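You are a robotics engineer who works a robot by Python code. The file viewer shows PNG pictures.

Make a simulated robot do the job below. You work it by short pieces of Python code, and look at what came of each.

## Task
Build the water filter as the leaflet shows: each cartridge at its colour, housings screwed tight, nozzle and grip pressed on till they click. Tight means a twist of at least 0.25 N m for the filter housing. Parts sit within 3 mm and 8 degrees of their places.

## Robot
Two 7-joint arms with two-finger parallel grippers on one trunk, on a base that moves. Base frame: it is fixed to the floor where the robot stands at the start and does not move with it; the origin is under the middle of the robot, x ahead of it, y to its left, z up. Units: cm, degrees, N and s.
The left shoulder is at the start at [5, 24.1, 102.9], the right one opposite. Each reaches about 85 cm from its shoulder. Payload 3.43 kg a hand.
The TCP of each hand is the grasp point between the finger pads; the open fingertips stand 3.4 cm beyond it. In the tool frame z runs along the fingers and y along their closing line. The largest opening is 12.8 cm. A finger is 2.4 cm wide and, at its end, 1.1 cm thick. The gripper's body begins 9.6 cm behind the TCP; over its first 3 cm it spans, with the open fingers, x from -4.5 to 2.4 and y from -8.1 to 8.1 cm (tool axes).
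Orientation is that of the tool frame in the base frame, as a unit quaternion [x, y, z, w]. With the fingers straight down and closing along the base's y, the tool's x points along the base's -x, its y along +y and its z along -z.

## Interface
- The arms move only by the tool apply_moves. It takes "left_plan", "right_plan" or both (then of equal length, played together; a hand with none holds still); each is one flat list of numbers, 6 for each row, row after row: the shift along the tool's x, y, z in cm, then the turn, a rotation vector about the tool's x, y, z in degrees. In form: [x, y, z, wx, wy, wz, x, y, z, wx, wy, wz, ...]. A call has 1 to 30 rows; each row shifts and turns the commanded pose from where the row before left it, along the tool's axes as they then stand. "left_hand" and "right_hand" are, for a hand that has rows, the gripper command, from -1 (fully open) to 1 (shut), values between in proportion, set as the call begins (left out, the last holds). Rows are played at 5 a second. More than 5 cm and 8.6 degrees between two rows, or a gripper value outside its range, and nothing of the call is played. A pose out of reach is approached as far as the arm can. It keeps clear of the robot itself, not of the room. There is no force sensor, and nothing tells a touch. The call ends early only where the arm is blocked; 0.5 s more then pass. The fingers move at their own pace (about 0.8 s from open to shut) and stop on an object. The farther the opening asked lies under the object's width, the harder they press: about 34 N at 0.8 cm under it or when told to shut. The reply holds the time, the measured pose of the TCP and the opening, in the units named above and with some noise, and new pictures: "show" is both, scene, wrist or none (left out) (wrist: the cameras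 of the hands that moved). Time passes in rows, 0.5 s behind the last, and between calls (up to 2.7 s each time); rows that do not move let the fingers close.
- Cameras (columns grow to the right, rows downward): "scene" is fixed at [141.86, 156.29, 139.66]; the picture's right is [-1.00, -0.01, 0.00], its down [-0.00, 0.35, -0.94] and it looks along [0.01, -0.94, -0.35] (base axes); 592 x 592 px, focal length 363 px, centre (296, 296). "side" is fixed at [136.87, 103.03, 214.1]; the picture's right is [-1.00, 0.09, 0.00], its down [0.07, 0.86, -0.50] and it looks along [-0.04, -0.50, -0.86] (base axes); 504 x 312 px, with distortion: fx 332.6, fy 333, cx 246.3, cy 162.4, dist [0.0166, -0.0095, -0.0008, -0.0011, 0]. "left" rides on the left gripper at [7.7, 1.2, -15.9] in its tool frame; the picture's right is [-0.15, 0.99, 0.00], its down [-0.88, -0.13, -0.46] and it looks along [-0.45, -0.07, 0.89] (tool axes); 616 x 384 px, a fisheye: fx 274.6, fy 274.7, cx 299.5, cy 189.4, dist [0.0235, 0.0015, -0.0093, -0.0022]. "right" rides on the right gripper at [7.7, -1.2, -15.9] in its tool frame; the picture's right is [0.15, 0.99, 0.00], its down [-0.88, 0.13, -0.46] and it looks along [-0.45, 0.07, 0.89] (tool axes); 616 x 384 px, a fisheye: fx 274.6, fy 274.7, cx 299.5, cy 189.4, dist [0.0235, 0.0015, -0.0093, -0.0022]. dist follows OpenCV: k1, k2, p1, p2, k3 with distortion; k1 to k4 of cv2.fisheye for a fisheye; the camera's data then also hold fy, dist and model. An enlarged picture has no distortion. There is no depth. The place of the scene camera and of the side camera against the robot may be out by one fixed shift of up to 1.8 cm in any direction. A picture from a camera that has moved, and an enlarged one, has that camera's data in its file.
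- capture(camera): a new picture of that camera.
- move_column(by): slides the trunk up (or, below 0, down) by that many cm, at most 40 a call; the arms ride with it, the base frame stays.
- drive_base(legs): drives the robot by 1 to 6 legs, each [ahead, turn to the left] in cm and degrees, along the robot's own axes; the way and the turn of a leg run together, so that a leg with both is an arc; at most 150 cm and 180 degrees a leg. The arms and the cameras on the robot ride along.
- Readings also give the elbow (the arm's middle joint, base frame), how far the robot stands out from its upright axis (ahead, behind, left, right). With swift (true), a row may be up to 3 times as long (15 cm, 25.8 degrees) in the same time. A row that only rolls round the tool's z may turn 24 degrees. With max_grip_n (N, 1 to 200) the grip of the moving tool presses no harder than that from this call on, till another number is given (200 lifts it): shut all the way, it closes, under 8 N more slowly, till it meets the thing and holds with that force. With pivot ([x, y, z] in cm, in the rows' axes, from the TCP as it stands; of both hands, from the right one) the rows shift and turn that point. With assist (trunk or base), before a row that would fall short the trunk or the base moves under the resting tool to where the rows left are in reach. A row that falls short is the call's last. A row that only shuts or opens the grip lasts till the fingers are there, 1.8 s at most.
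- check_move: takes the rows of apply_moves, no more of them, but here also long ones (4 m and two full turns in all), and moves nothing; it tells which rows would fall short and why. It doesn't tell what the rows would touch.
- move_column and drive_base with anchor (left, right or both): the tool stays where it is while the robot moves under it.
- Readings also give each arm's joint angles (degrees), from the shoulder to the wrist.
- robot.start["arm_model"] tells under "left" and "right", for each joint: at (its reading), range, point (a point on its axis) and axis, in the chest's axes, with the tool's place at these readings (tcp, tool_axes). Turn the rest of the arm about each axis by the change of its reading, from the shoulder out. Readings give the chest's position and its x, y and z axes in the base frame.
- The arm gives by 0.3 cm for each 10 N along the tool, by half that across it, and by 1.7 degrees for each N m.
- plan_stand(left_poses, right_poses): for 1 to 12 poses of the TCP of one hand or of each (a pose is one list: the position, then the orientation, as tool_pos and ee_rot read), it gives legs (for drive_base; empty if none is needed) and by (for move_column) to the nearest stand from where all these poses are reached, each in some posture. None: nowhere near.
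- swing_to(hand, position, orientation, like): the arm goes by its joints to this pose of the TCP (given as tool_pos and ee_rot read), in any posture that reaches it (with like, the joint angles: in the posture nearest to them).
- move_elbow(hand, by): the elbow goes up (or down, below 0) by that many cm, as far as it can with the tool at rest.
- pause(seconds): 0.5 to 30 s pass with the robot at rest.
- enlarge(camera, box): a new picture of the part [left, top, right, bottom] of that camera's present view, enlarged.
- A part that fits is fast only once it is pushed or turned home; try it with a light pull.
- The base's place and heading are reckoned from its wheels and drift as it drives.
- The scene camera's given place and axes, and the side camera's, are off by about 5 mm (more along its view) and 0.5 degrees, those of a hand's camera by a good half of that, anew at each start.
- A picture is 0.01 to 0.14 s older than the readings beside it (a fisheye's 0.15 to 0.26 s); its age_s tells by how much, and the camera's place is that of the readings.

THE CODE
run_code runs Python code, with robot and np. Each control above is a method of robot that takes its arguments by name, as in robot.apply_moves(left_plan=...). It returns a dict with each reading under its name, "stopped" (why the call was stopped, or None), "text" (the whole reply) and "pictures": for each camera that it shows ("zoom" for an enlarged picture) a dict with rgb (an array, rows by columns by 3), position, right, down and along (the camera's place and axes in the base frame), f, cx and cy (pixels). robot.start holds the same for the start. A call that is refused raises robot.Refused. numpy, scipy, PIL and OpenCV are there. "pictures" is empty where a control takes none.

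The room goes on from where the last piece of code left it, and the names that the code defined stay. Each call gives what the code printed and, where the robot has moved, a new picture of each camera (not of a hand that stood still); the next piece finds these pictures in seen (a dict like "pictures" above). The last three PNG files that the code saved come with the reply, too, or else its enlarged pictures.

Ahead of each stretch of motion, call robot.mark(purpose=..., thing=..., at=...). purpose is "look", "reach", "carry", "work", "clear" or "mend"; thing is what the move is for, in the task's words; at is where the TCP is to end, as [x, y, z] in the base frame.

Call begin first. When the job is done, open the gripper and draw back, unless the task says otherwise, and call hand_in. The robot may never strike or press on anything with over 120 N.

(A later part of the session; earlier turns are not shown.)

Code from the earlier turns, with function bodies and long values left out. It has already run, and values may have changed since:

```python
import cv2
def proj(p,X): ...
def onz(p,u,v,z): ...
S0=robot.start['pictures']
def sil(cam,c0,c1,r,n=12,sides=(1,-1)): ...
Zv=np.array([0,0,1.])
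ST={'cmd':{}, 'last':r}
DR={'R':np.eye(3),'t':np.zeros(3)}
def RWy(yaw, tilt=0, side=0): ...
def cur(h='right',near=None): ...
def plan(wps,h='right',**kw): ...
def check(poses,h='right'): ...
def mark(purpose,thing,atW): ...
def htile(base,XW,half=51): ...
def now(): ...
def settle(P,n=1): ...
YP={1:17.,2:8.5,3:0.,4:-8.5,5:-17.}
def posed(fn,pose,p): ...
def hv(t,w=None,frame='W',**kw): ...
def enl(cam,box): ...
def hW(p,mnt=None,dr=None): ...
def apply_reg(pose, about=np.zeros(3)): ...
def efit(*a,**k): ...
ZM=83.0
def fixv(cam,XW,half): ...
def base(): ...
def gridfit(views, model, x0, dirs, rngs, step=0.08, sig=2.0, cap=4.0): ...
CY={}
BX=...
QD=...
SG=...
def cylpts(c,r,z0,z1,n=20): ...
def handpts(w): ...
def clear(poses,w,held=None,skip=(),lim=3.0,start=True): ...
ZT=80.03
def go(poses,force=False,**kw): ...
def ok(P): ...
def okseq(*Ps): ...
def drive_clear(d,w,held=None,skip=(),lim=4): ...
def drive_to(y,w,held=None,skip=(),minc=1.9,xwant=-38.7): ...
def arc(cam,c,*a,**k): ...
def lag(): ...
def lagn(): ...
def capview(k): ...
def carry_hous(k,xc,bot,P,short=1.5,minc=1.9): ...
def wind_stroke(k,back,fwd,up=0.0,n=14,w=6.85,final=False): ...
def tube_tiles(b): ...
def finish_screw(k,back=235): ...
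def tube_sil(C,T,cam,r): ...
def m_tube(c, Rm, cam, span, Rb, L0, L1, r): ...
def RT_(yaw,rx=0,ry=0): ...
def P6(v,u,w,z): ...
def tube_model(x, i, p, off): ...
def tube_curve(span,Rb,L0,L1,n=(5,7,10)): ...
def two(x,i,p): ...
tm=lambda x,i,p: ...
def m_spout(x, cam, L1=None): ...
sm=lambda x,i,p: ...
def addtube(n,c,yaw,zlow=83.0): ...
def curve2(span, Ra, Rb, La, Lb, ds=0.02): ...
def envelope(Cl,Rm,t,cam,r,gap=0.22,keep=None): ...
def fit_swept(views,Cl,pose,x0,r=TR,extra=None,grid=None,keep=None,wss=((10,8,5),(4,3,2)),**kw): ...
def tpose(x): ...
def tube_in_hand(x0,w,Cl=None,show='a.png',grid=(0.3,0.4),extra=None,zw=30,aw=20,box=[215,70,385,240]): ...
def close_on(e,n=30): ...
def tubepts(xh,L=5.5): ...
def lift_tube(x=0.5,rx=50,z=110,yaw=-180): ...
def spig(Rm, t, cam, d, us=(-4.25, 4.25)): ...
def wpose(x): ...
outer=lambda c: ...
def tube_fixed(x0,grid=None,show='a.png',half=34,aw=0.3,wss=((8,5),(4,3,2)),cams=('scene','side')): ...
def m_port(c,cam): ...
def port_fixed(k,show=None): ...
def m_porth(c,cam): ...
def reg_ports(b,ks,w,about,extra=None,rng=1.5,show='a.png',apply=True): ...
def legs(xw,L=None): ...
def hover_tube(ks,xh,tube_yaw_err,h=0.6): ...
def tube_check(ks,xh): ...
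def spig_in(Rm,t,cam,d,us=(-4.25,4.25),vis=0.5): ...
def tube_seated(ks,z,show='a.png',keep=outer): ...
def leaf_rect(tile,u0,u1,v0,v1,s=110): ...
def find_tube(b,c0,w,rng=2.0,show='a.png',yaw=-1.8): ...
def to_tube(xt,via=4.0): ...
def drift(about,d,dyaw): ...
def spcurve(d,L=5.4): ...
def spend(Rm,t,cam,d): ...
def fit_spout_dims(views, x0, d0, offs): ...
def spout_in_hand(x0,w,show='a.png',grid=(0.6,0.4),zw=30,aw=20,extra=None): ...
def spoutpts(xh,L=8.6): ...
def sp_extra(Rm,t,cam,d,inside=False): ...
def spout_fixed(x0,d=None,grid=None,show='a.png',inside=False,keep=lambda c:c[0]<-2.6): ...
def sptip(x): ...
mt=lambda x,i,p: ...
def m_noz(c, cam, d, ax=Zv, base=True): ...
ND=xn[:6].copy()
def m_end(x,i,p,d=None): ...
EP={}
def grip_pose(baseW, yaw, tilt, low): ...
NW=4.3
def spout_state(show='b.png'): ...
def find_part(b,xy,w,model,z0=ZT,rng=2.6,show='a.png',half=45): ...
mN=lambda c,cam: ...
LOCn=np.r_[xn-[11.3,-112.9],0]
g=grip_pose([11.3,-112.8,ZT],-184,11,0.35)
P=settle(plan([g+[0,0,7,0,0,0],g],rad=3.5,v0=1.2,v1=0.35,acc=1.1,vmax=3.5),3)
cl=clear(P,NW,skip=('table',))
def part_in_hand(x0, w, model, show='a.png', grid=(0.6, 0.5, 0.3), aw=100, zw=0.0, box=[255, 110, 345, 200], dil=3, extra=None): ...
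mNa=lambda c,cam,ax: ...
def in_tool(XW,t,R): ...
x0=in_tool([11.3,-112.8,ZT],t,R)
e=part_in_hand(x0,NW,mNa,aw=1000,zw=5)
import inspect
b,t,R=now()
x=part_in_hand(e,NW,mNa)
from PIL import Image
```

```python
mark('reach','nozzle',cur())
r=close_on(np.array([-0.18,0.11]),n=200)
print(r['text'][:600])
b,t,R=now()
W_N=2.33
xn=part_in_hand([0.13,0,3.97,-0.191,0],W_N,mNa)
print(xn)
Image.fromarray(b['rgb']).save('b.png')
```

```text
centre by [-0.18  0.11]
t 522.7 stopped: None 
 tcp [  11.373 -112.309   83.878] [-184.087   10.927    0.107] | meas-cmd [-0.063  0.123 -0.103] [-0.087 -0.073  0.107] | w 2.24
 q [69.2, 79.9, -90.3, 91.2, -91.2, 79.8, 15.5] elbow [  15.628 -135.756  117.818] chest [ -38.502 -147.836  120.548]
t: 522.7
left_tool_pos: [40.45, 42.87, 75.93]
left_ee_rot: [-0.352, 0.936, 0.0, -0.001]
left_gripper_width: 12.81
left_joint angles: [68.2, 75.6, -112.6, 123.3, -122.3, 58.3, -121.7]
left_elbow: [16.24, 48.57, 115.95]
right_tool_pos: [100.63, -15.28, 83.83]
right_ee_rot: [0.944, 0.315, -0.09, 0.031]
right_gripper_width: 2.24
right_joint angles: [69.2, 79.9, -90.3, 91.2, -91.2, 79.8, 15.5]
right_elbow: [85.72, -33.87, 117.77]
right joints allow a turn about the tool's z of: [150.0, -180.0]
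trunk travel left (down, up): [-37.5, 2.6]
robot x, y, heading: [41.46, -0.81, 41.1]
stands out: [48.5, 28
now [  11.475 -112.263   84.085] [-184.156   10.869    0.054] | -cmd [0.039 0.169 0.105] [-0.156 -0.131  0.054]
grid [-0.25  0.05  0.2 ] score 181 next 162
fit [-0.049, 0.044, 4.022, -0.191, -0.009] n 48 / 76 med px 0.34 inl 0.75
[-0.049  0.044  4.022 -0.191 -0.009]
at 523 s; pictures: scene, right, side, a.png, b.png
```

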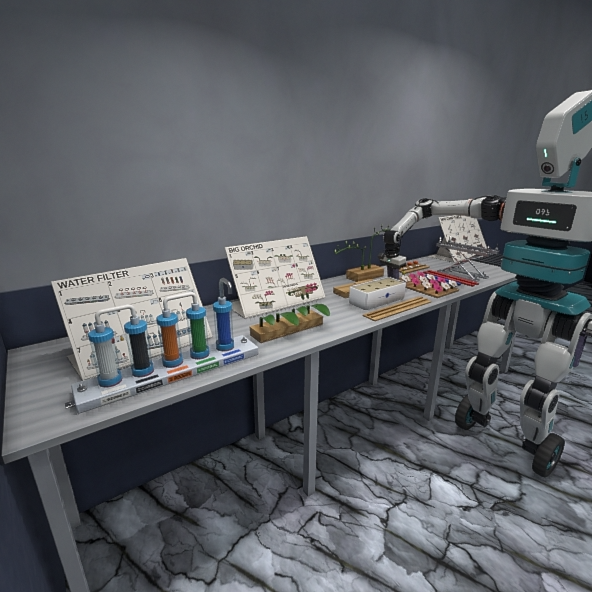

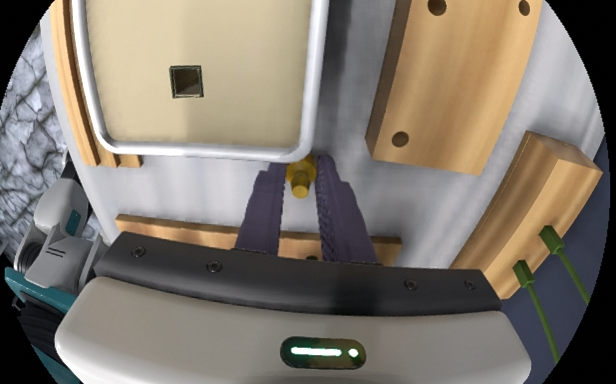

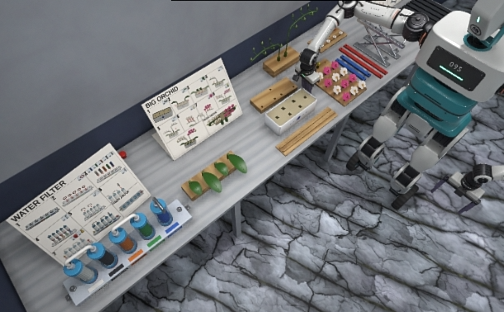

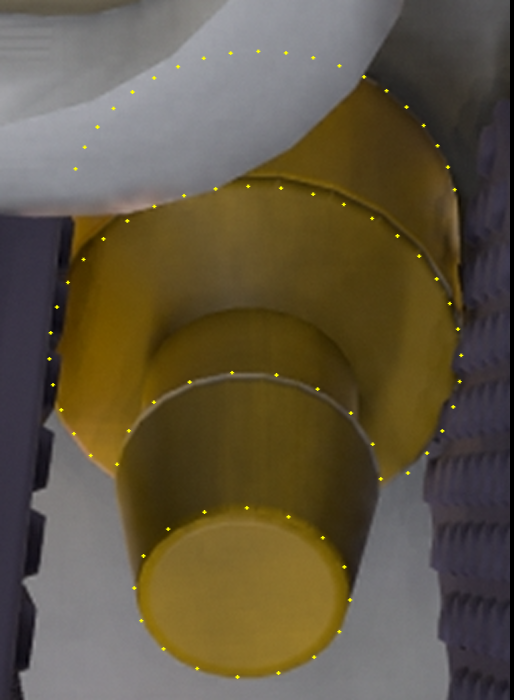

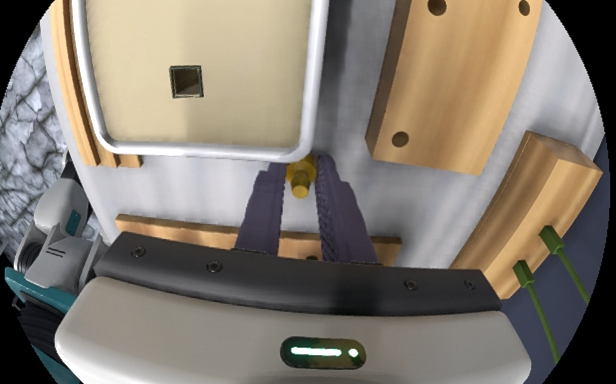

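```python
print(CY); print(BX); print(QD); print(SG)
print(base())
```

```text
{'pin1': [(0, 17.0, 2.4, 83.0, 84.6), (0, 17.0, 0.5, 83.0, 86.45)], 'pin2': [(0, 8.5, 2.4, 83.0, 84.6), (0, 8.5, 0.5, 83.0, 86.45)], 'pin3': [(0, 0.0, 2.4, 83.0, 84.6), (0, 0.0, 0.5, 83.0, 86.45)], 'pin4': [(0, -8.5, 2.4, 83.0, 84.6), (0, -8.5, 0.5, 83.0, 86.45)], 'pin5': [(0, -17.0, 2.4, 83.0, 84.6), (0, -17.0, 0.5, 83.0, 86.45)], 'grip': [(np.float64(39.96682545541198), np.float64(-19.817508540575062), 1.6, 80.03, 82.63)], 'nozzle': [(11.3, -112.9, 1.2, 80.05, 83.6)], 'H3': [(0, 0, 2.92, 83.48, 98.08), (0, 0, 1.12, 83.48, 100.08000000000001)], 'H1': [(0, 17.0, 2.92, 83.48, 98.08), (0, 17.0, 1.12, 83.48, 100.08000000000001)], 'H2': [(0, 8.5, 2.92, 83.48, 98.08), (0, 8.5, 1.12, 83.48, 100.08000000000001)], 'H4': [(0, -8.5, 2.92, 83.48, 98.08), (0, -8.5, 1.12, 83.48, 100.08000000000001)], 'H5': [(0, -17.0, 2.92, 83.49, 98.08999999999999), (0, -17.0, 1.12, 83.49, 100.09)]}
{'manifold': ((-5.9, 5.1), (-26.2, 26.2), (80.05, 83.0)), 'planter': ((-0.2, 11.9), (-108.2, -81.5), (80.05, 88.3)), 'leaves': ((-8, 11), (-59, -30), (80.05, 88)), 'tubeblock': ((15.8, 25.8), (-110.4, -85), (80.05, 83)), 'stemblock': ((31, 42), (-129, -106), (80.05, 84.5)), 'flowers': ((-9, 22), (-141, -120), (80.05, 85.5)), 'table': ((-12, 45), (-225, 41), (76, 80.05)), 'wall': ((45.0, 60), (-300, 60), (0, 250)), 'wall2': ((-200, 60), (40, 60), (0, 250))}
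{'filter leaflet': [array([ 9.673, 22.845, 80.744]), array([ 14.733, -18.666,  80.335]), array([ 29.426, -16.894, 106.462]), array([ 24.431,  24.677, 106.535])], 'orchid leaflet': [array([ 22.876, -36.184,  80.634]), array([ 22.887, -78.273,  80.302]), array([ 37.46 , -78.177, 106.483]), array([ 37.731, -36.351, 106.565])]}
{'stem2': [(array([  36., -120.,   84.]), array([  36., -123.,  104.])), (array([  36., -123.,  104.]), array([  36., -140.,  106.]))], 'sprigs': [(array([ 35.142, -94.576,  98.459]), array([ 35.142, -94.576,  95.959])), (array([ 37.876, -98.554, 100.686]), array([ 37.876, -98.554,  98.186])), (array([  32.307, -101.375,  100.412]), array([  32.307, -101.375,   97.912])), (array([  37.922, -104.128,  101.322]), array([  37.922, -104.128,   98.822])), (array([  32.297, -106.909,  100.284]), array([  32.297, -106.909,   97.784])), (array([  37.912, -109.693,  100.447]), array([  37.912, -109.693,   97.947])), (array([  32.287, -112.485,   98.765]), array([  32.287, -112.485,   96.265])), (array([ 34.5, -94. ,  96.8]), array([  34.8, -102. ,   98.5])), (array([  34.8, -102. ,   98.5]), array([  34.8, -112. ,   97.3])), (array([  34.8, -112. ,   97.3]), array([  36., -115.,   85.]))], 'T12': [(array([ -0.  ,   8.5 , 103.28]), array([  0.  ,  17.  , 103.28])), (array([ -0.  ,   8.5 , 103.28]), array([ -0. ,   8.5, 100. ])), (array([  0.  ,  17.  , 103.28]), array([  0.,  17., 100.]))], 'T34': [(array([ -0.  ,  -8.5 , 103.28]), array([  0.  ,   0.  , 103.28])), (array([ -0.  ,  -8.5 , 103.28]), array([ -0. ,  -8.5, 100. ])), (array([  0.  ,   0.  , 103.28]), array([  0.,   0., 100.]))], 'SP': [(array([  0., -17., 100.]), array([  0. , -17. , 106.6])), (array([  0. , -17. , 106.6]), array([ -6.2, -17. , 106.6])), (array([ -6.2, -17. , 106.6]), array([ -6.2,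 -17. , 103.8]))]}
(array([ -38.502, -147.836]), np.float64(0.11633139894960998))
at 523 s; pictures: none, as the robot has not moved
```

```python
HN=cylpts((0,0),1.2,4.0,0.4)
c=cur()
print(c)
up=c+[0,0,8.5,0,0,0]
g=np.array([11.5,-147.8+47.0,101,-180,11,0])
P=plan([up,g],rad=5,v0=1.2)
print(len(P)); print(np.round(P,1))
clear(P,2.3,held=HN,skip=('nozzle','table','flowers'))
print(check(P))
```

```text
[  11.436 -112.432   83.981 -184.      11.       0.   ]
8
[[  11.4 -112.4   85.  -184.    11.     0. ]
 [  11.4 -112.4   87.4 -184.    11.     0. ]
 [  11.4 -111.8   91.  -183.8   11.     0. ]
 [  11.5 -109.5   94.5 -183.    11.     0. ]
 [  11.5 -106.1   97.1 -181.8   11.     0. ]
 [  11.5 -103.3   99.2 -180.9   11.     0. ]
 [  11.5 -101.5  100.5 -180.2   11.     0. ]
 [  11.5 -100.8  101.  -180.    11.     0. ]]
clearance {'planter': (1.8, [11.4, -112.4, 84.0, -184.0]), 'tubeblock': (2.2, [11.4, -112.4, 84.0, -184.0])}
every row is in reach
at 523 s; pictures: scene, side
```

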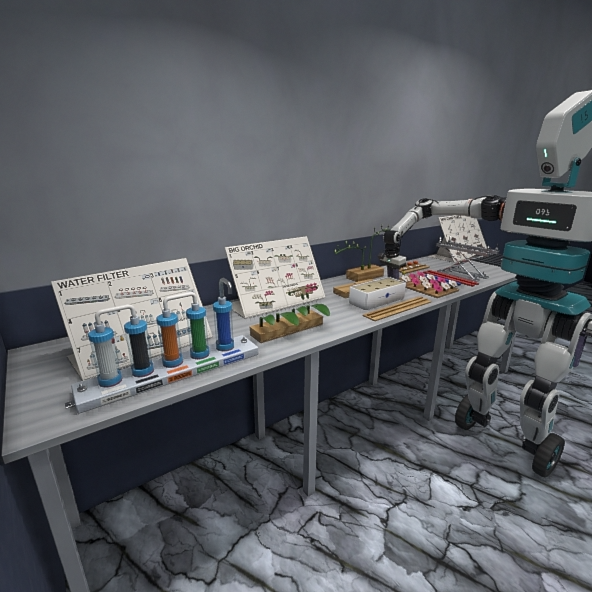

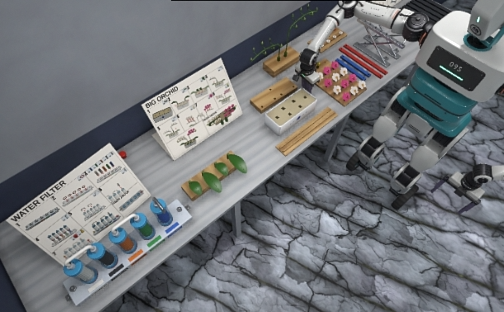

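```python
mark('carry','nozzle',g)
r=go(settle(P,1))
DR['t']=DR['t']+LOCn
CY.pop('nozzle')
b,t,R=now()
xn=part_in_hand([0.1,0,3.97,-0.191,0],2.3,mNa,aw=10)
print(xn, cur(), base())
Image.fromarray(b['rgb']).save('b.png')
```

```text
t 524.7 stopped: None 
 tcp [  11.42  -100.772  101.178] [-180.17    10.854   -0.12 ] | meas-cmd [-0.08   0.028  0.178] [-0.17  -0.146 -0.12 ] | w 2.24
 q [89.8, 61.7, -82.0, 66.4, -92.2, 107.9, 4.9] elbow [  11.755 -126.338  120.458] chest [ -38.51  -147.83   120.538]
now [  10.65  -101.693  101.108] [-180.179   10.793   -0.132] | -cmd [-0.087  0.039  0.108] [-0.179 -0.207 -0.132]
grid [-0.25  0.05  0.3 ] score 215 next 205
fit [0.01, 0.008, 3.901, -0.188, -0.002] n 53 / 76 med px 0.39 inl 0.81
[ 0.01   0.008  3.901 -0.188 -0.002] [  10.737 -101.733  101.    -180.      11.       0.   ] (array([ -39.272, -148.763]), np.float64(0.1120136839170538))
at 525 s; pictures: scene, right, side, a.png, b.png
```

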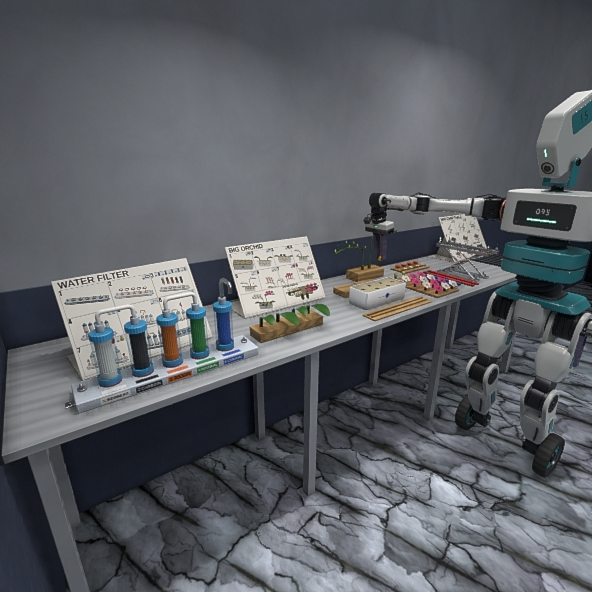

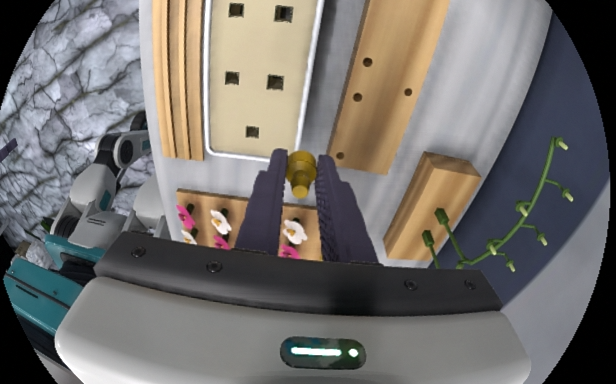

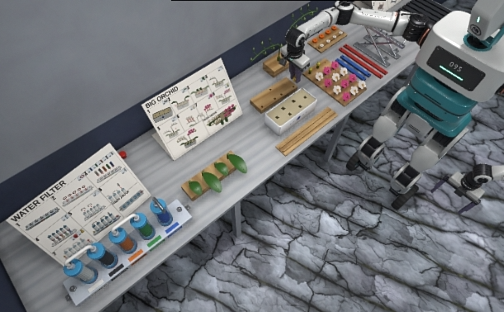

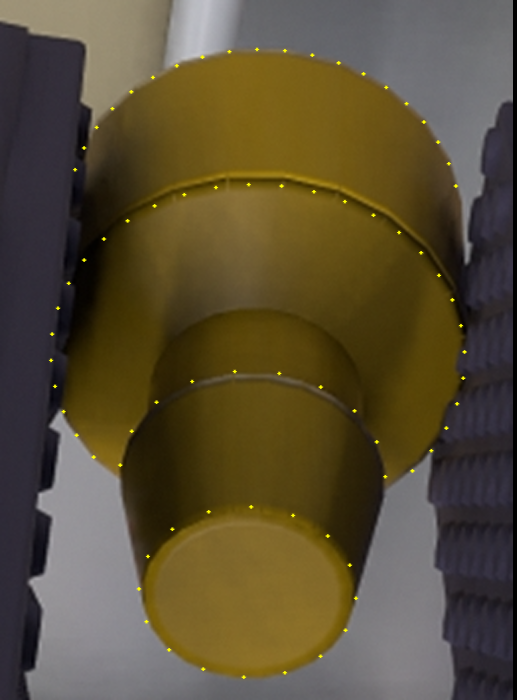

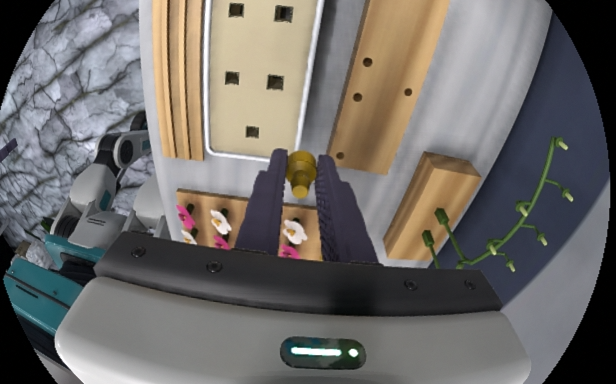

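```python
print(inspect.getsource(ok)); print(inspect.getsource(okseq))
cl=drive_clear(21.5-cur()[1],2.3,HN)
gp=grip_pose([0,23.8,83.6],-180,11,0.35); print(gp)
for by in (-28,-26,-24):
    dy=by-base()[0][1]
    print(by, ok(gp-[0,dy,0,0,0,0]), ok(gp-[0,dy,2,0,0,0]), ok(gp-[0,dy,-12,0,0,0]))
```

```text
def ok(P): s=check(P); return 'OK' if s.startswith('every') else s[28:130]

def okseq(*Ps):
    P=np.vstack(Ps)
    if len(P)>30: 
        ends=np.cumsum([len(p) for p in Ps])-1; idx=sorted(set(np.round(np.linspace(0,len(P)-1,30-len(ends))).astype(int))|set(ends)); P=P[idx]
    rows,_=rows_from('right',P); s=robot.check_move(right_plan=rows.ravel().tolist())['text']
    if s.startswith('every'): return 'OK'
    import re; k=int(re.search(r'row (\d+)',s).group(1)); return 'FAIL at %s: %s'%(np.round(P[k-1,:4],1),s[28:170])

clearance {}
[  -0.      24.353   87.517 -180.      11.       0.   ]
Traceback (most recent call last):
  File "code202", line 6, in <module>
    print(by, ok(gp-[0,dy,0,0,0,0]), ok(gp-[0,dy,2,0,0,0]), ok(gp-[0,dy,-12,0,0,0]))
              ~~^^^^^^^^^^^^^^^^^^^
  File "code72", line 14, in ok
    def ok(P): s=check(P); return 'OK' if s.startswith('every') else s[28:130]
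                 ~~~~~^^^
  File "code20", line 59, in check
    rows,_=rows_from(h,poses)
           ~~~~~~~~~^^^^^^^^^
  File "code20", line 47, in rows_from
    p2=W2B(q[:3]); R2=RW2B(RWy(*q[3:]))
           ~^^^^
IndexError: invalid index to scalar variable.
at 525 s; pictures: none, as the robot has not moved
```

```python
for by in (-28,-26,-24):
    dy=by-base()[0][1]
    print(by, ok([gp-[0,dy,-12,0,0,0],gp-[0,dy,0,0,0,0],gp-[0,dy,2,0,0,0]]))
print(drive_clear(21.5-cur()[1],2.3,HN,lim=7))
```

```text
-28 OK
-26 OK
-24 OK
clearance {'SP': (4.3, [10.7, -21.0, 101.0, -180.0]), 'H5': (5.6, [10.7, -15.2, 101.0, -180.0]), 'H4': (5.6, [10.7, -6.4, 101.0, -180.0]), 'H3': (5.6, [10.7, 2.4, 101.0, -180.0]), 'H2': (5.6, [10.7, 8.3, 101.0, -180.0]), 'filter leaflet': (5.3, [10.7, 21.5, 101.0, -180.0]), 'H1': (5.6, [10.7, 17.1, 101.0, -180.0]), 'wall2': (5.5, [10.7, 21.5, 101.0, -180.0])}
{'SP': (4.3, [10.7, -21.0, 101.0, -180.0]), 'H5': (5.6, [10.7, -15.2, 101.0, -180.0]), 'H4': (5.6, [10.7, -6.4, 101.0, -180.0]), 'H3': (5.6, [10.7, 2.4, 101.0, -180.0]), 'H2': (5.6, [10.7, 8.3, 101.0, -180.0]), 'filter leaflet': (5.3, [10.7, 21.5, 101.0, -180.0]), 'H1': (5.6, [10.7, 17.1, 101.0, -180.0]), 'wall2': (5.5, [10.7, 21.5, 101.0, -180.0])}
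at 525 s; pictures: scene, side
```

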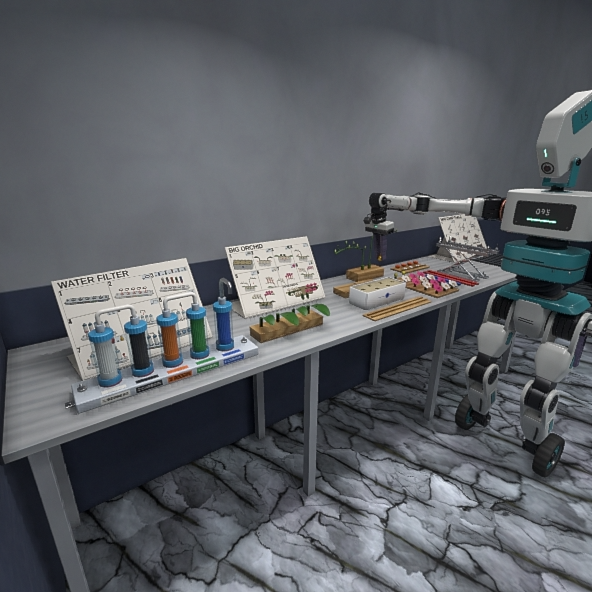

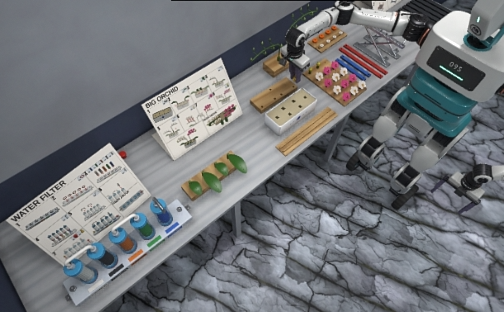

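```python
mark('carry','nozzle',np.array([11.3,20.8,101]))
r=drive_to(20.8,2.3,held=HN)
b,t,R=now()
Image.fromarray(b['rgb']).save('b.png')
print(EP)
```

```text
clearance {}
moved 121.08124958060188 heading 41.09537226357686 -> 39.13137885483867
t 530.7 stopped: None 
 tcp [ 14.556  17.414 100.978] [-182.138   10.669   -0.112] | meas-cmd [ 0.133 -0.175 -0.022] [-0.174 -0.331 -0.112] | w 2.24
 q [89.8, 61.7, -82.0, 66.4, -92.2, 107.8, 4.9] elbow [ 13.694  -7.853 120.578] chest [-37.169 -27.7   120.438]
(array([-37.169, -27.7  ]), np.float64(-1.8519797248211365))
now [ 14.651  17.509 101.146] [-182.121   10.778   -0.107] | -cmd [0.047 0.047 0.084] [-0.025 -0.001 -0.02 ]
{1: array([ 0.036, 23.818, 82.963,  1.096,  0.628,  0.397,  1.728,  0.394]), -1: array([  0.02 , -23.8  ,  82.996,   1.096,   0.622,   0.391,   1.783,   0.3  ])}
at 531 s; pictures: scene, right, left, side, b.png
```

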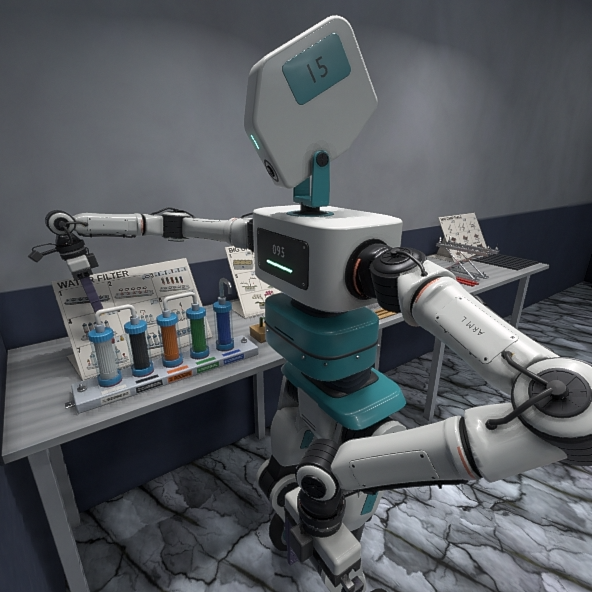

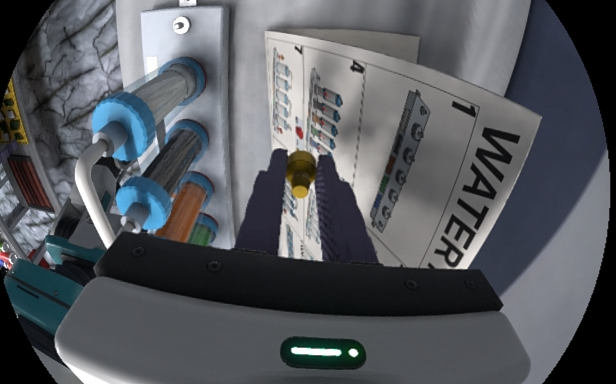

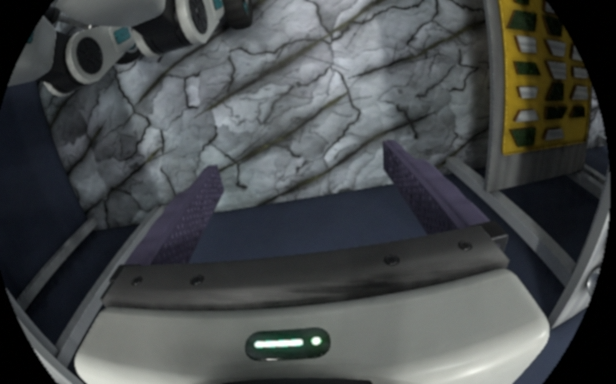

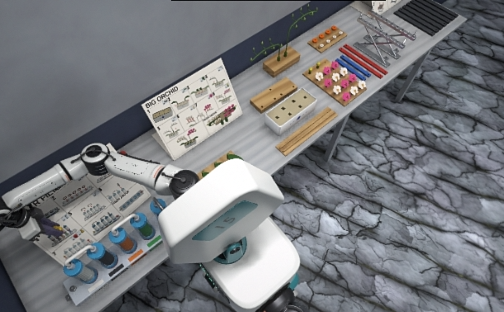

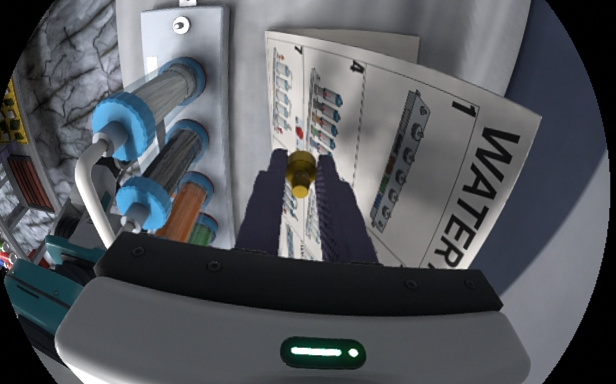

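```python
b,t,R=now()
hb=hW(b)
print('pin px predicted',proj(hb,np.array([0.03,23.81,84.7])), 'from px', onz(hb,181,23,84.7))
print('leaflet corners',proj(hb,np.array(QD['filter leaflet'])))
tl=htile(b,onz(hb,181,35,84),45)
Image.fromarray(tl['rgb']).save('a.png')
v=fixv('scene',np.array([10,15,97.]),50); Image.fromarray(v['rgb']).save('b.png')
v=fixv('side',np.array([10,15,97.]),60); Image.fromarray(v['rgb']).save('c.png')
```

```text
now [ 14.651  17.509 101.146] [-182.121   10.778   -0.107] | -cmd [0.047 0.047 0.084] [-0.025 -0.001 -0.02 ]
pin px predicted [[182.469  40.657]] from px [-0.115 25.886 84.7  ]
leaflet corners [[270.059  45.949]
 [285.099 262.685]
 [368.937 388.505]
 [531.394 156.508]]
at 531 s; pictures: a.png, b.png, c.png
```

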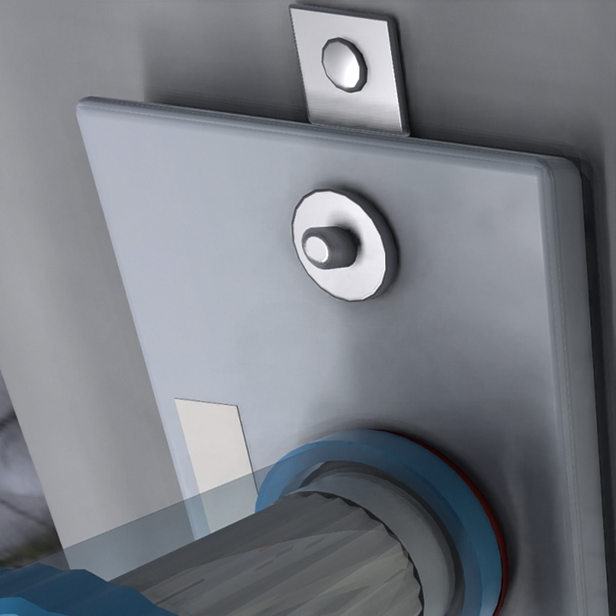

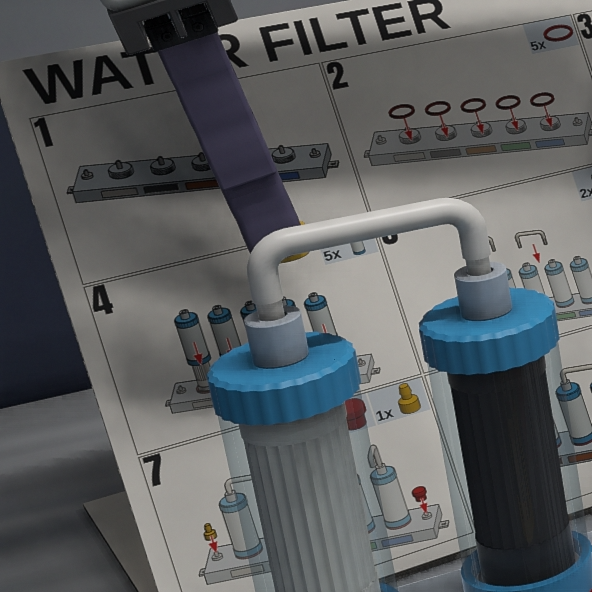

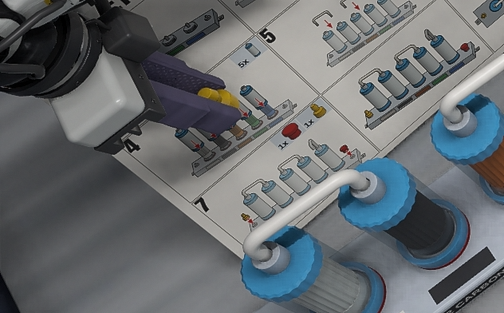

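```python
def m_pin(cam,e):
    c=np.array([0.03,e*23.805,0.]); return [arc(cam,c+Zv*0.622,1.096,'far',16,span=80),arc(cam,c+Zv*0.622,1.096,'near',16,span=80),arc(cam,c,1.096,'near',12,span=70),sil(cam,c+Zv*0.8,c+Zv*1.55,0.395,4),arc(cam,c+Zv*1.78,0.3,'all',12)]
tl=[htile(b,onz(hb,181,30,84),28),htile(b,onz(hb,111,140,100),36),htile(b,onz(hb,131,218,100),30)]
vs=[hv(q,2.3) for q in tl]
print(onz(hb,111,140,100),onz(hb,131,218,100))
mod=lambda x,i,p:posed((lambda cam:m_pin(cam,1)) if i==0 else (lambda cam:m_porth([0,YP[i],100.085-ZM],cam)),x,p)
x0=gridfit(vs[:1],mod,np.r_[-0.1,2.0,ZM,0,0,0],np.eye(6)[[0,1]],(1,1),step=0.05,sig=2.5)
x1=efit(vs,mod,x0,ws=(14,10,6,4,3,2),prior=lambda x:np.r_[x[3:5]*50,(x[2]-ZM)*5,x[5]*0.5],show='a.png',thr=1.5)
print(x1)
s=robot.capture(camera='scene')['pictures']['scene']['rgb']; s0=S0['scene']['rgb']
im=np.hstack([s0[240:420,30:260],s[240:420,30:260]]); Image.fromarray(im).resize((1380,540),Image.LANCZOS).save('b.png')
```

```text
[  0.229  19.115 100.   ] [ -0.317  11.059 100.   ]
grid [-0.65 -0.3 ] score 229 next 151
fit [-0.562, 1.734, 83.06, -0.004, 0.067, 0.221] n 107 / 144 med px 0.68 inl 0.59
[-0.562  1.734 83.06  -0.004  0.067  0.221]
at 531 s; pictures: a.png, b.png
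```

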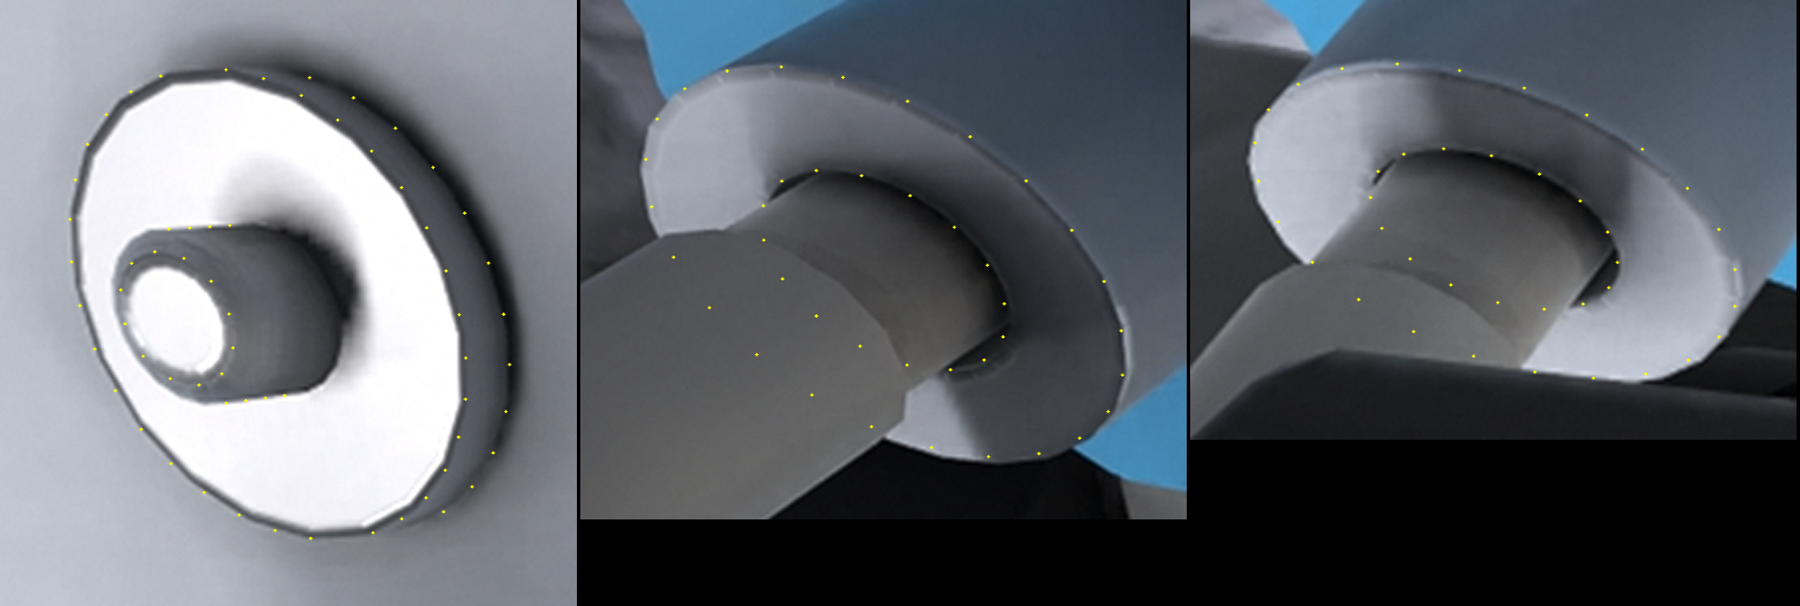

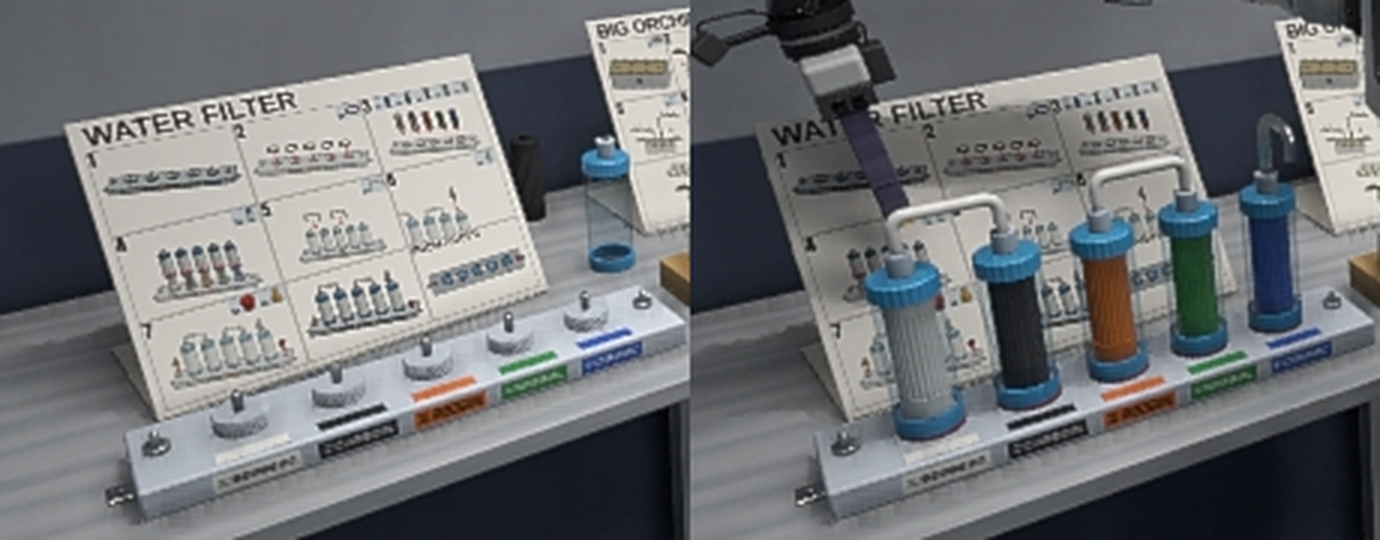

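```python
apply_reg(x1,np.array([0,23.8,1.0])); print(cur(),base())
PIN=np.array([0.03,23.81,84.78])
def tcp_part(x,bottomW,yaw,tilt,roll=0):
    Rm=RWy(yaw,tilt,roll); return np.r_[np.array(bottomW)-Rm@x[:3],yaw,tilt,roll]
g=tcp_part(xn,PIN+[0,0,0.8],-180,10.8); print(g, RWy(*g[3:])@np.r_[xn[3:5],-1])
P=plan([[8.5,24.6,98,-180,10.8,0],g+[0,0.1,4.5,0,0,0],g],rad=5,v0=2)
print(np.round(P,1))
clear(P,2.3,held=HN,lim=5); print(ok(P))
```

```text
DR [ 4.66  -4.823 -0.011] -4.591622772307857
[  15.225   15.669  101.003 -182.317   10.779   -0.088] (array([-36.721, -29.292]), np.float64(-2.072520048777462))
[   0.022   24.531   89.414 -180.      10.8      0.   ] [-0.002  0.002  1.018]
[[  14.2   17.   100.5 -182.    10.8   -0.1]
 [  12.4   19.4   99.8 -181.4   10.8   -0.1]
 [   9.8   22.5   98.6 -180.6   10.8   -0. ]
 [   6.5   24.3   97.  -180.1   10.8   -0. ]
 [   2.8   24.6   95.1 -180.    10.8    0. ]
 [   0.6   24.6   92.4 -180.    10.8    0. ]
 [   0.1   24.6   90.3 -180.    10.8    0. ]
 [   0.    24.5   89.4 -180.    10.8    0. ]]
clearance {'filter leaflet': (2.1, [15.2, 15.7, 101.0, -182.3]), 'wall2': (2.4, [2.8, 24.6, 95.1, -180.0]), 'H1': (2.6, [0.0, 24.5, 89.4, -180.0]), 'T12': (4.4, [0.0, 24.5, 89.9, -180.0]), 'pin1': (3.4, [0.0, 24.5, 89.4, -180.0]), 'manifold': (2.3, [0.0, 24.5, 89.4, -180.0])}
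OK
at 531 s; pictures: scene, side
```

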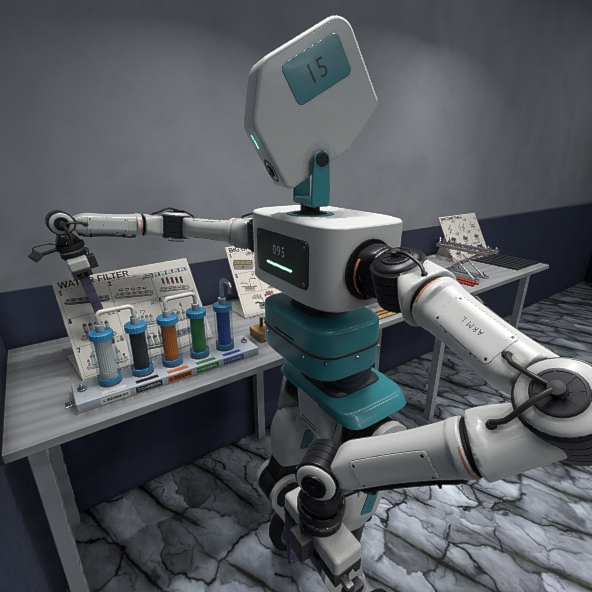

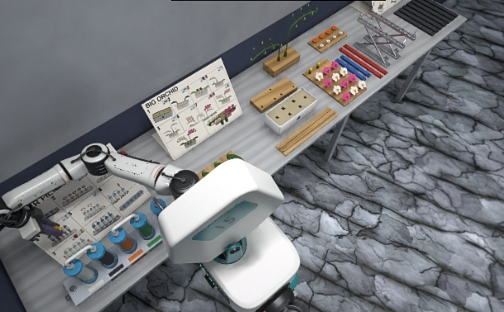

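```python
print(ST['last']['text'][ST['last']['text'].find('stands out'):][:80])
H=handpts(2.3)@RWy(*cur()[3:]).T+cur()[:3]; (bx,by),h=base()
fw=np.array([-np.sin(np.radians(h)),np.cos(np.radians(h))]); print('model ahead',((H[:,:2]-[bx,by])@fw).max())
# wall position from the fixed camera: junction of wall and floor / table end
v=fixv('scene',np.array([10,36,90.]),70); 
from PIL import ImageDraw
im=Image.fromarray(v['rgb']); d=ImageDraw.Draw(im)
for y,col in ((38,'yellow'),(40,'red'),(42,'cyan')):
    for X in [np.array([45,y,z]) for z in np.arange(80,120,2.)]+[np.array([x,y,80.03]) for x in np.arange(-12,45,3.)]:
        u,w_=proj(v,X)[0]; d.ellipse([u-1.5,w_-1.5,u+1.5,w_+1.5],fill=col)
im.save('a.png')
```

```text
stands out: [60.0, 28.0, 60.3, 56.7]
chest position: [133.87, 76.89, 120.39]
che
model ahead 59.792173271128334
at 531 s; pictures: a.png
```

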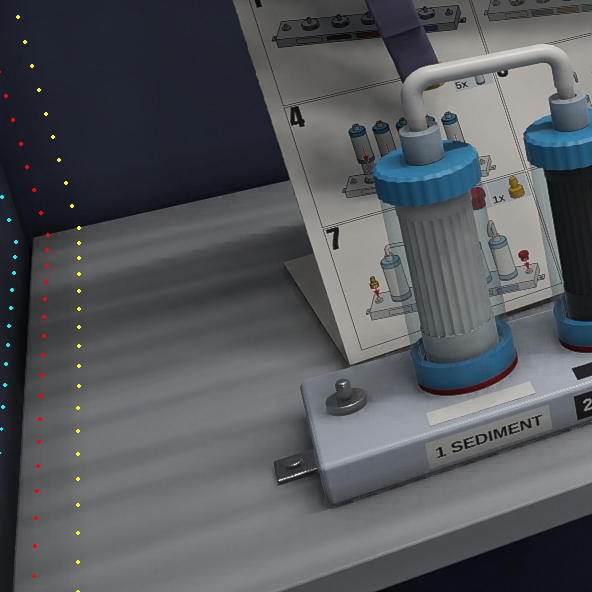

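```python
mark('carry','nozzle',g)
r=go(settle(P,2))
b,t,R=now()
tl=enl('right',[255,100,345,200]); Image.fromarray(tl['rgb']).save('a.png')
v1=fixv('scene',PIN+[0,0,0.5],16); Image.fromarray(v1['rgb']).save('b.png')
v2=fixv('side',PIN+[0,0,0.5],20); Image.fromarray(v2['rgb']).save('c.png')
```

```text
t 532.8 stopped: None 
 tcp [ 0.081 24.613 89.239] [-180.184   10.526   -0.018] | meas-cmd [ 0.06   0.081 -0.175] [-0.184 -0.274 -0.018] | w 2.24
 q [78.7, 37.5, -83.4, 54.8, -94.4, 94.7, 15.1] elbow [  6.156  -0.298 115.909] chest [-36.673 -29.268 120.319]
now [ 0.146 24.655 89.422] [-180.205   10.565    0.095] | -cmd [0.125 0.123 0.008] [-0.205 -0.235  0.095]
at 533 s; pictures: scene, right, side, a.png, b.png, c.png
```

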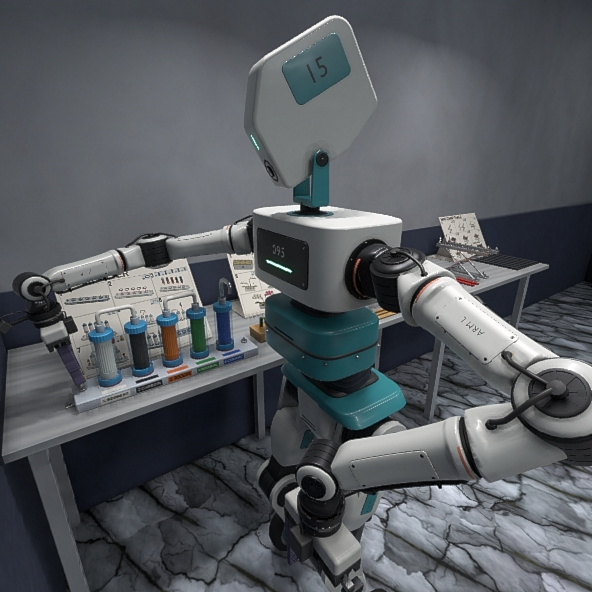

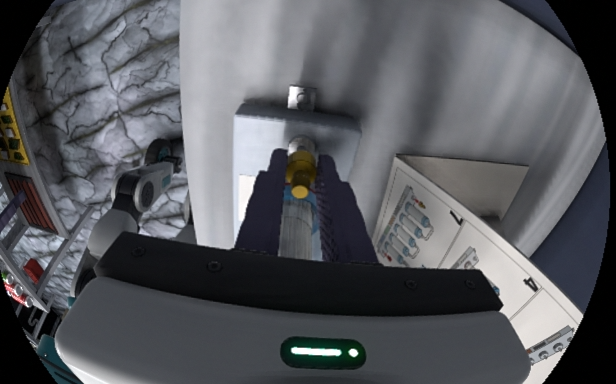

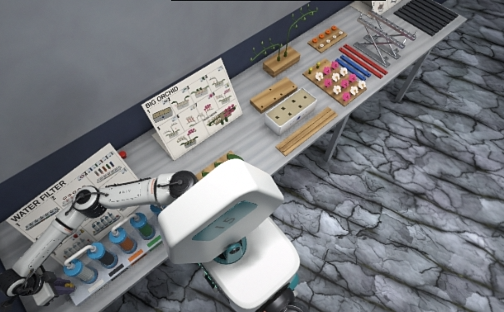

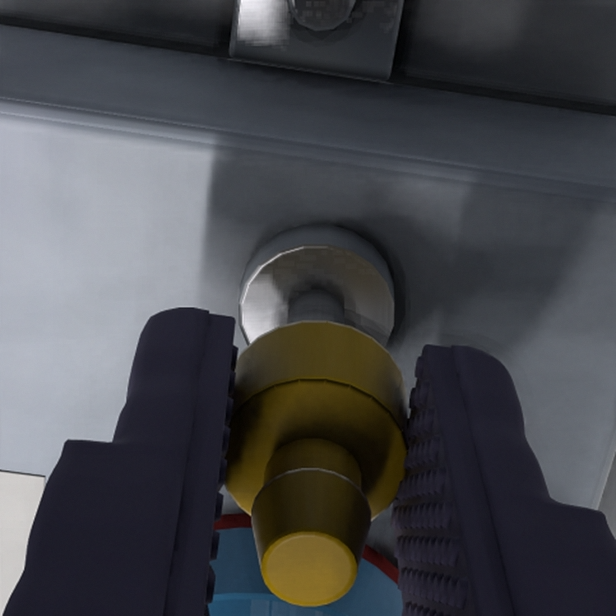

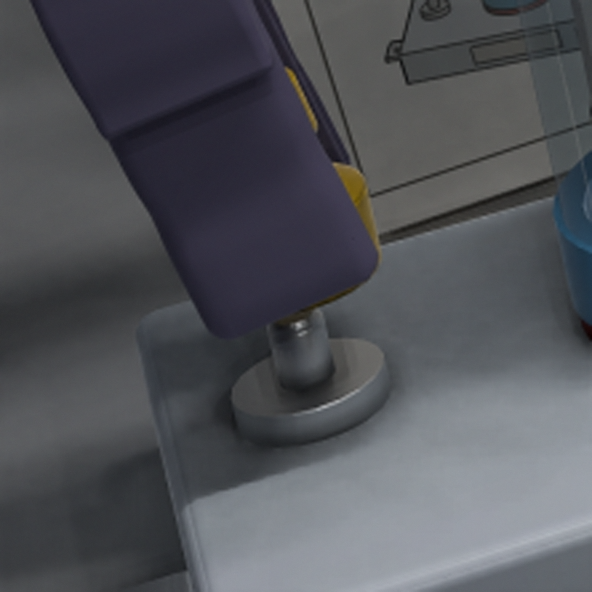

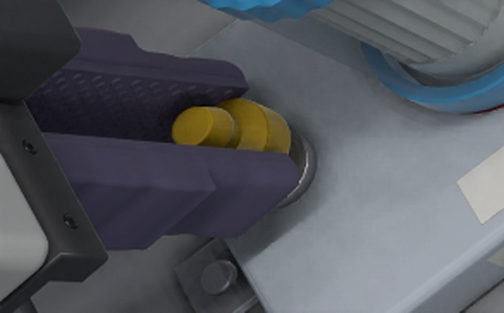

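```python
def m_collar(c,cam,ax,span=105):
    ax=np.array(ax)/np.linalg.norm(ax); c=np.array(c)   # c: centre of the collar's top
    return [arc(cam,c-ax*0.04,1.096,(-span,span),30,ax=ax),arc(cam,c-ax*0.61,1.096,'near',14,ax=ax,span=60),sil(cam,c+ax*0.05,c+ax*0.3,0.397,3)]
def m_noz2(c,cam,ax,d):
    c=np.array(c,float); ax=np.array(ax,float)/np.linalg.norm(ax)
    return [arc(cam,c+ax*d[1],d[0],(-125,125),30,ax=ax),arc(cam,c+ax*d[4],d[5],'all',16,ax=ax),arc(cam,c+ax*d[2],d[3],'near',10,ax=ax,span=85),arc(cam,c+ax*0.04,d[0],'near',20,ax=ax,span=70)]
b,t,R=now()
tl=enl('right',[262,122,342,202]); vh=hv(tl,2.3,'T',dil=2)
axT=R.T@Zv; c0=R.T@(np.array([0.03,23.81,83.62])-t); print('collar pred',c0,axT)
mod=lambda x,i,p:m_collar(x,p['position'],axT)
xc=efit([vh],mod,c0,ws=(10,6,4,3,2),thr=1.0,show='a.png',prior=lambda x:np.r_[((x-c0)@axT)*10])
print('collar W',R@xc+t)
d0=np.array([1.15,1.45,2.6,0.7,3.6,0.55])
mod=lambda x,i,p:m_noz2(x[:3],p['position'],[x[3],x[4],-1],x[5:])
x0=np.r_[xn,d0]
xs=efit([vh],mod,x0,ws=(8,5,3,2),thr=1.0,show='b.png',prior=lambda x:np.r_[(x[2]-3.95)*20,(x[3:5]-[-0.191,0])*30,(x[5:]-d0)*[20,10,10,10,10,10]])
ax=np.array([xs[3],xs[4],-1]); print('nozzle bottom W',R@xs[:3]+t,'axis',R@ax,'rel',R@(xs[:3]-xc))
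def overlay(v,L,sc=2,col=(255,255,0)):
    im=np.ascontiguousarray(cv2.resize(v['rgb'],None,fx=sc,fy=sc,interpolation=cv2.INTER_CUBIC))
    for P,_ in L:
        for q in proj(v,P)*sc-0.5: cv2.circle(im,tuple(np.round(q*16).astype(int)),20,col,-1,cv2.LINE_AA,4)
    return im
cW=np.array([0.03,23.81,83.62]); nW=cW+R@(xs[:3]-xc)
ims=[overlay(v,m_collar(cW,v['position'],Zv)+m_noz2(nW,v['position'],R@ax,xs[5:])+[sil(v['position'],nW,nW+R@ax*1.4,1.15,5)],sc) for v,sc in ((v1,1.3),(v2,2))]
Hm=max(i.shape[0] for i in ims); Image.fromarray(np.hstack([np.pad(i,((0,Hm-i.shape[0]),(0,4),(0,0))) for i in ims])).save('c.png')
```

```text
now [ 0.146 24.655 89.422] [-180.205   10.565    0.095] | -cmd [0.125 0.123 0.008] [-0.205 -0.235  0.095]
collar pred [ 0.233 -0.123  5.858] [-0.183  0.002 -0.983]
fit [0.279, -0.097, 5.845] n 27 / 50 med px 0.86 inl 0.56
collar W [ 0.056 23.857 83.625]
fit [0.026, -0.005, 3.948, -0.194, 0.002, 1.167, 1.428, 2.63, 0.708, 3.628, 0.544] n 58 / 76 med px 0.18 inl 0.93
nozzle bottom W [ 0.146 23.956 85.536] axis [ 0.    -0.007  1.019] rel [0.09  0.099 1.911]
at 533 s; pictures: a.png, b.png, c.png
```

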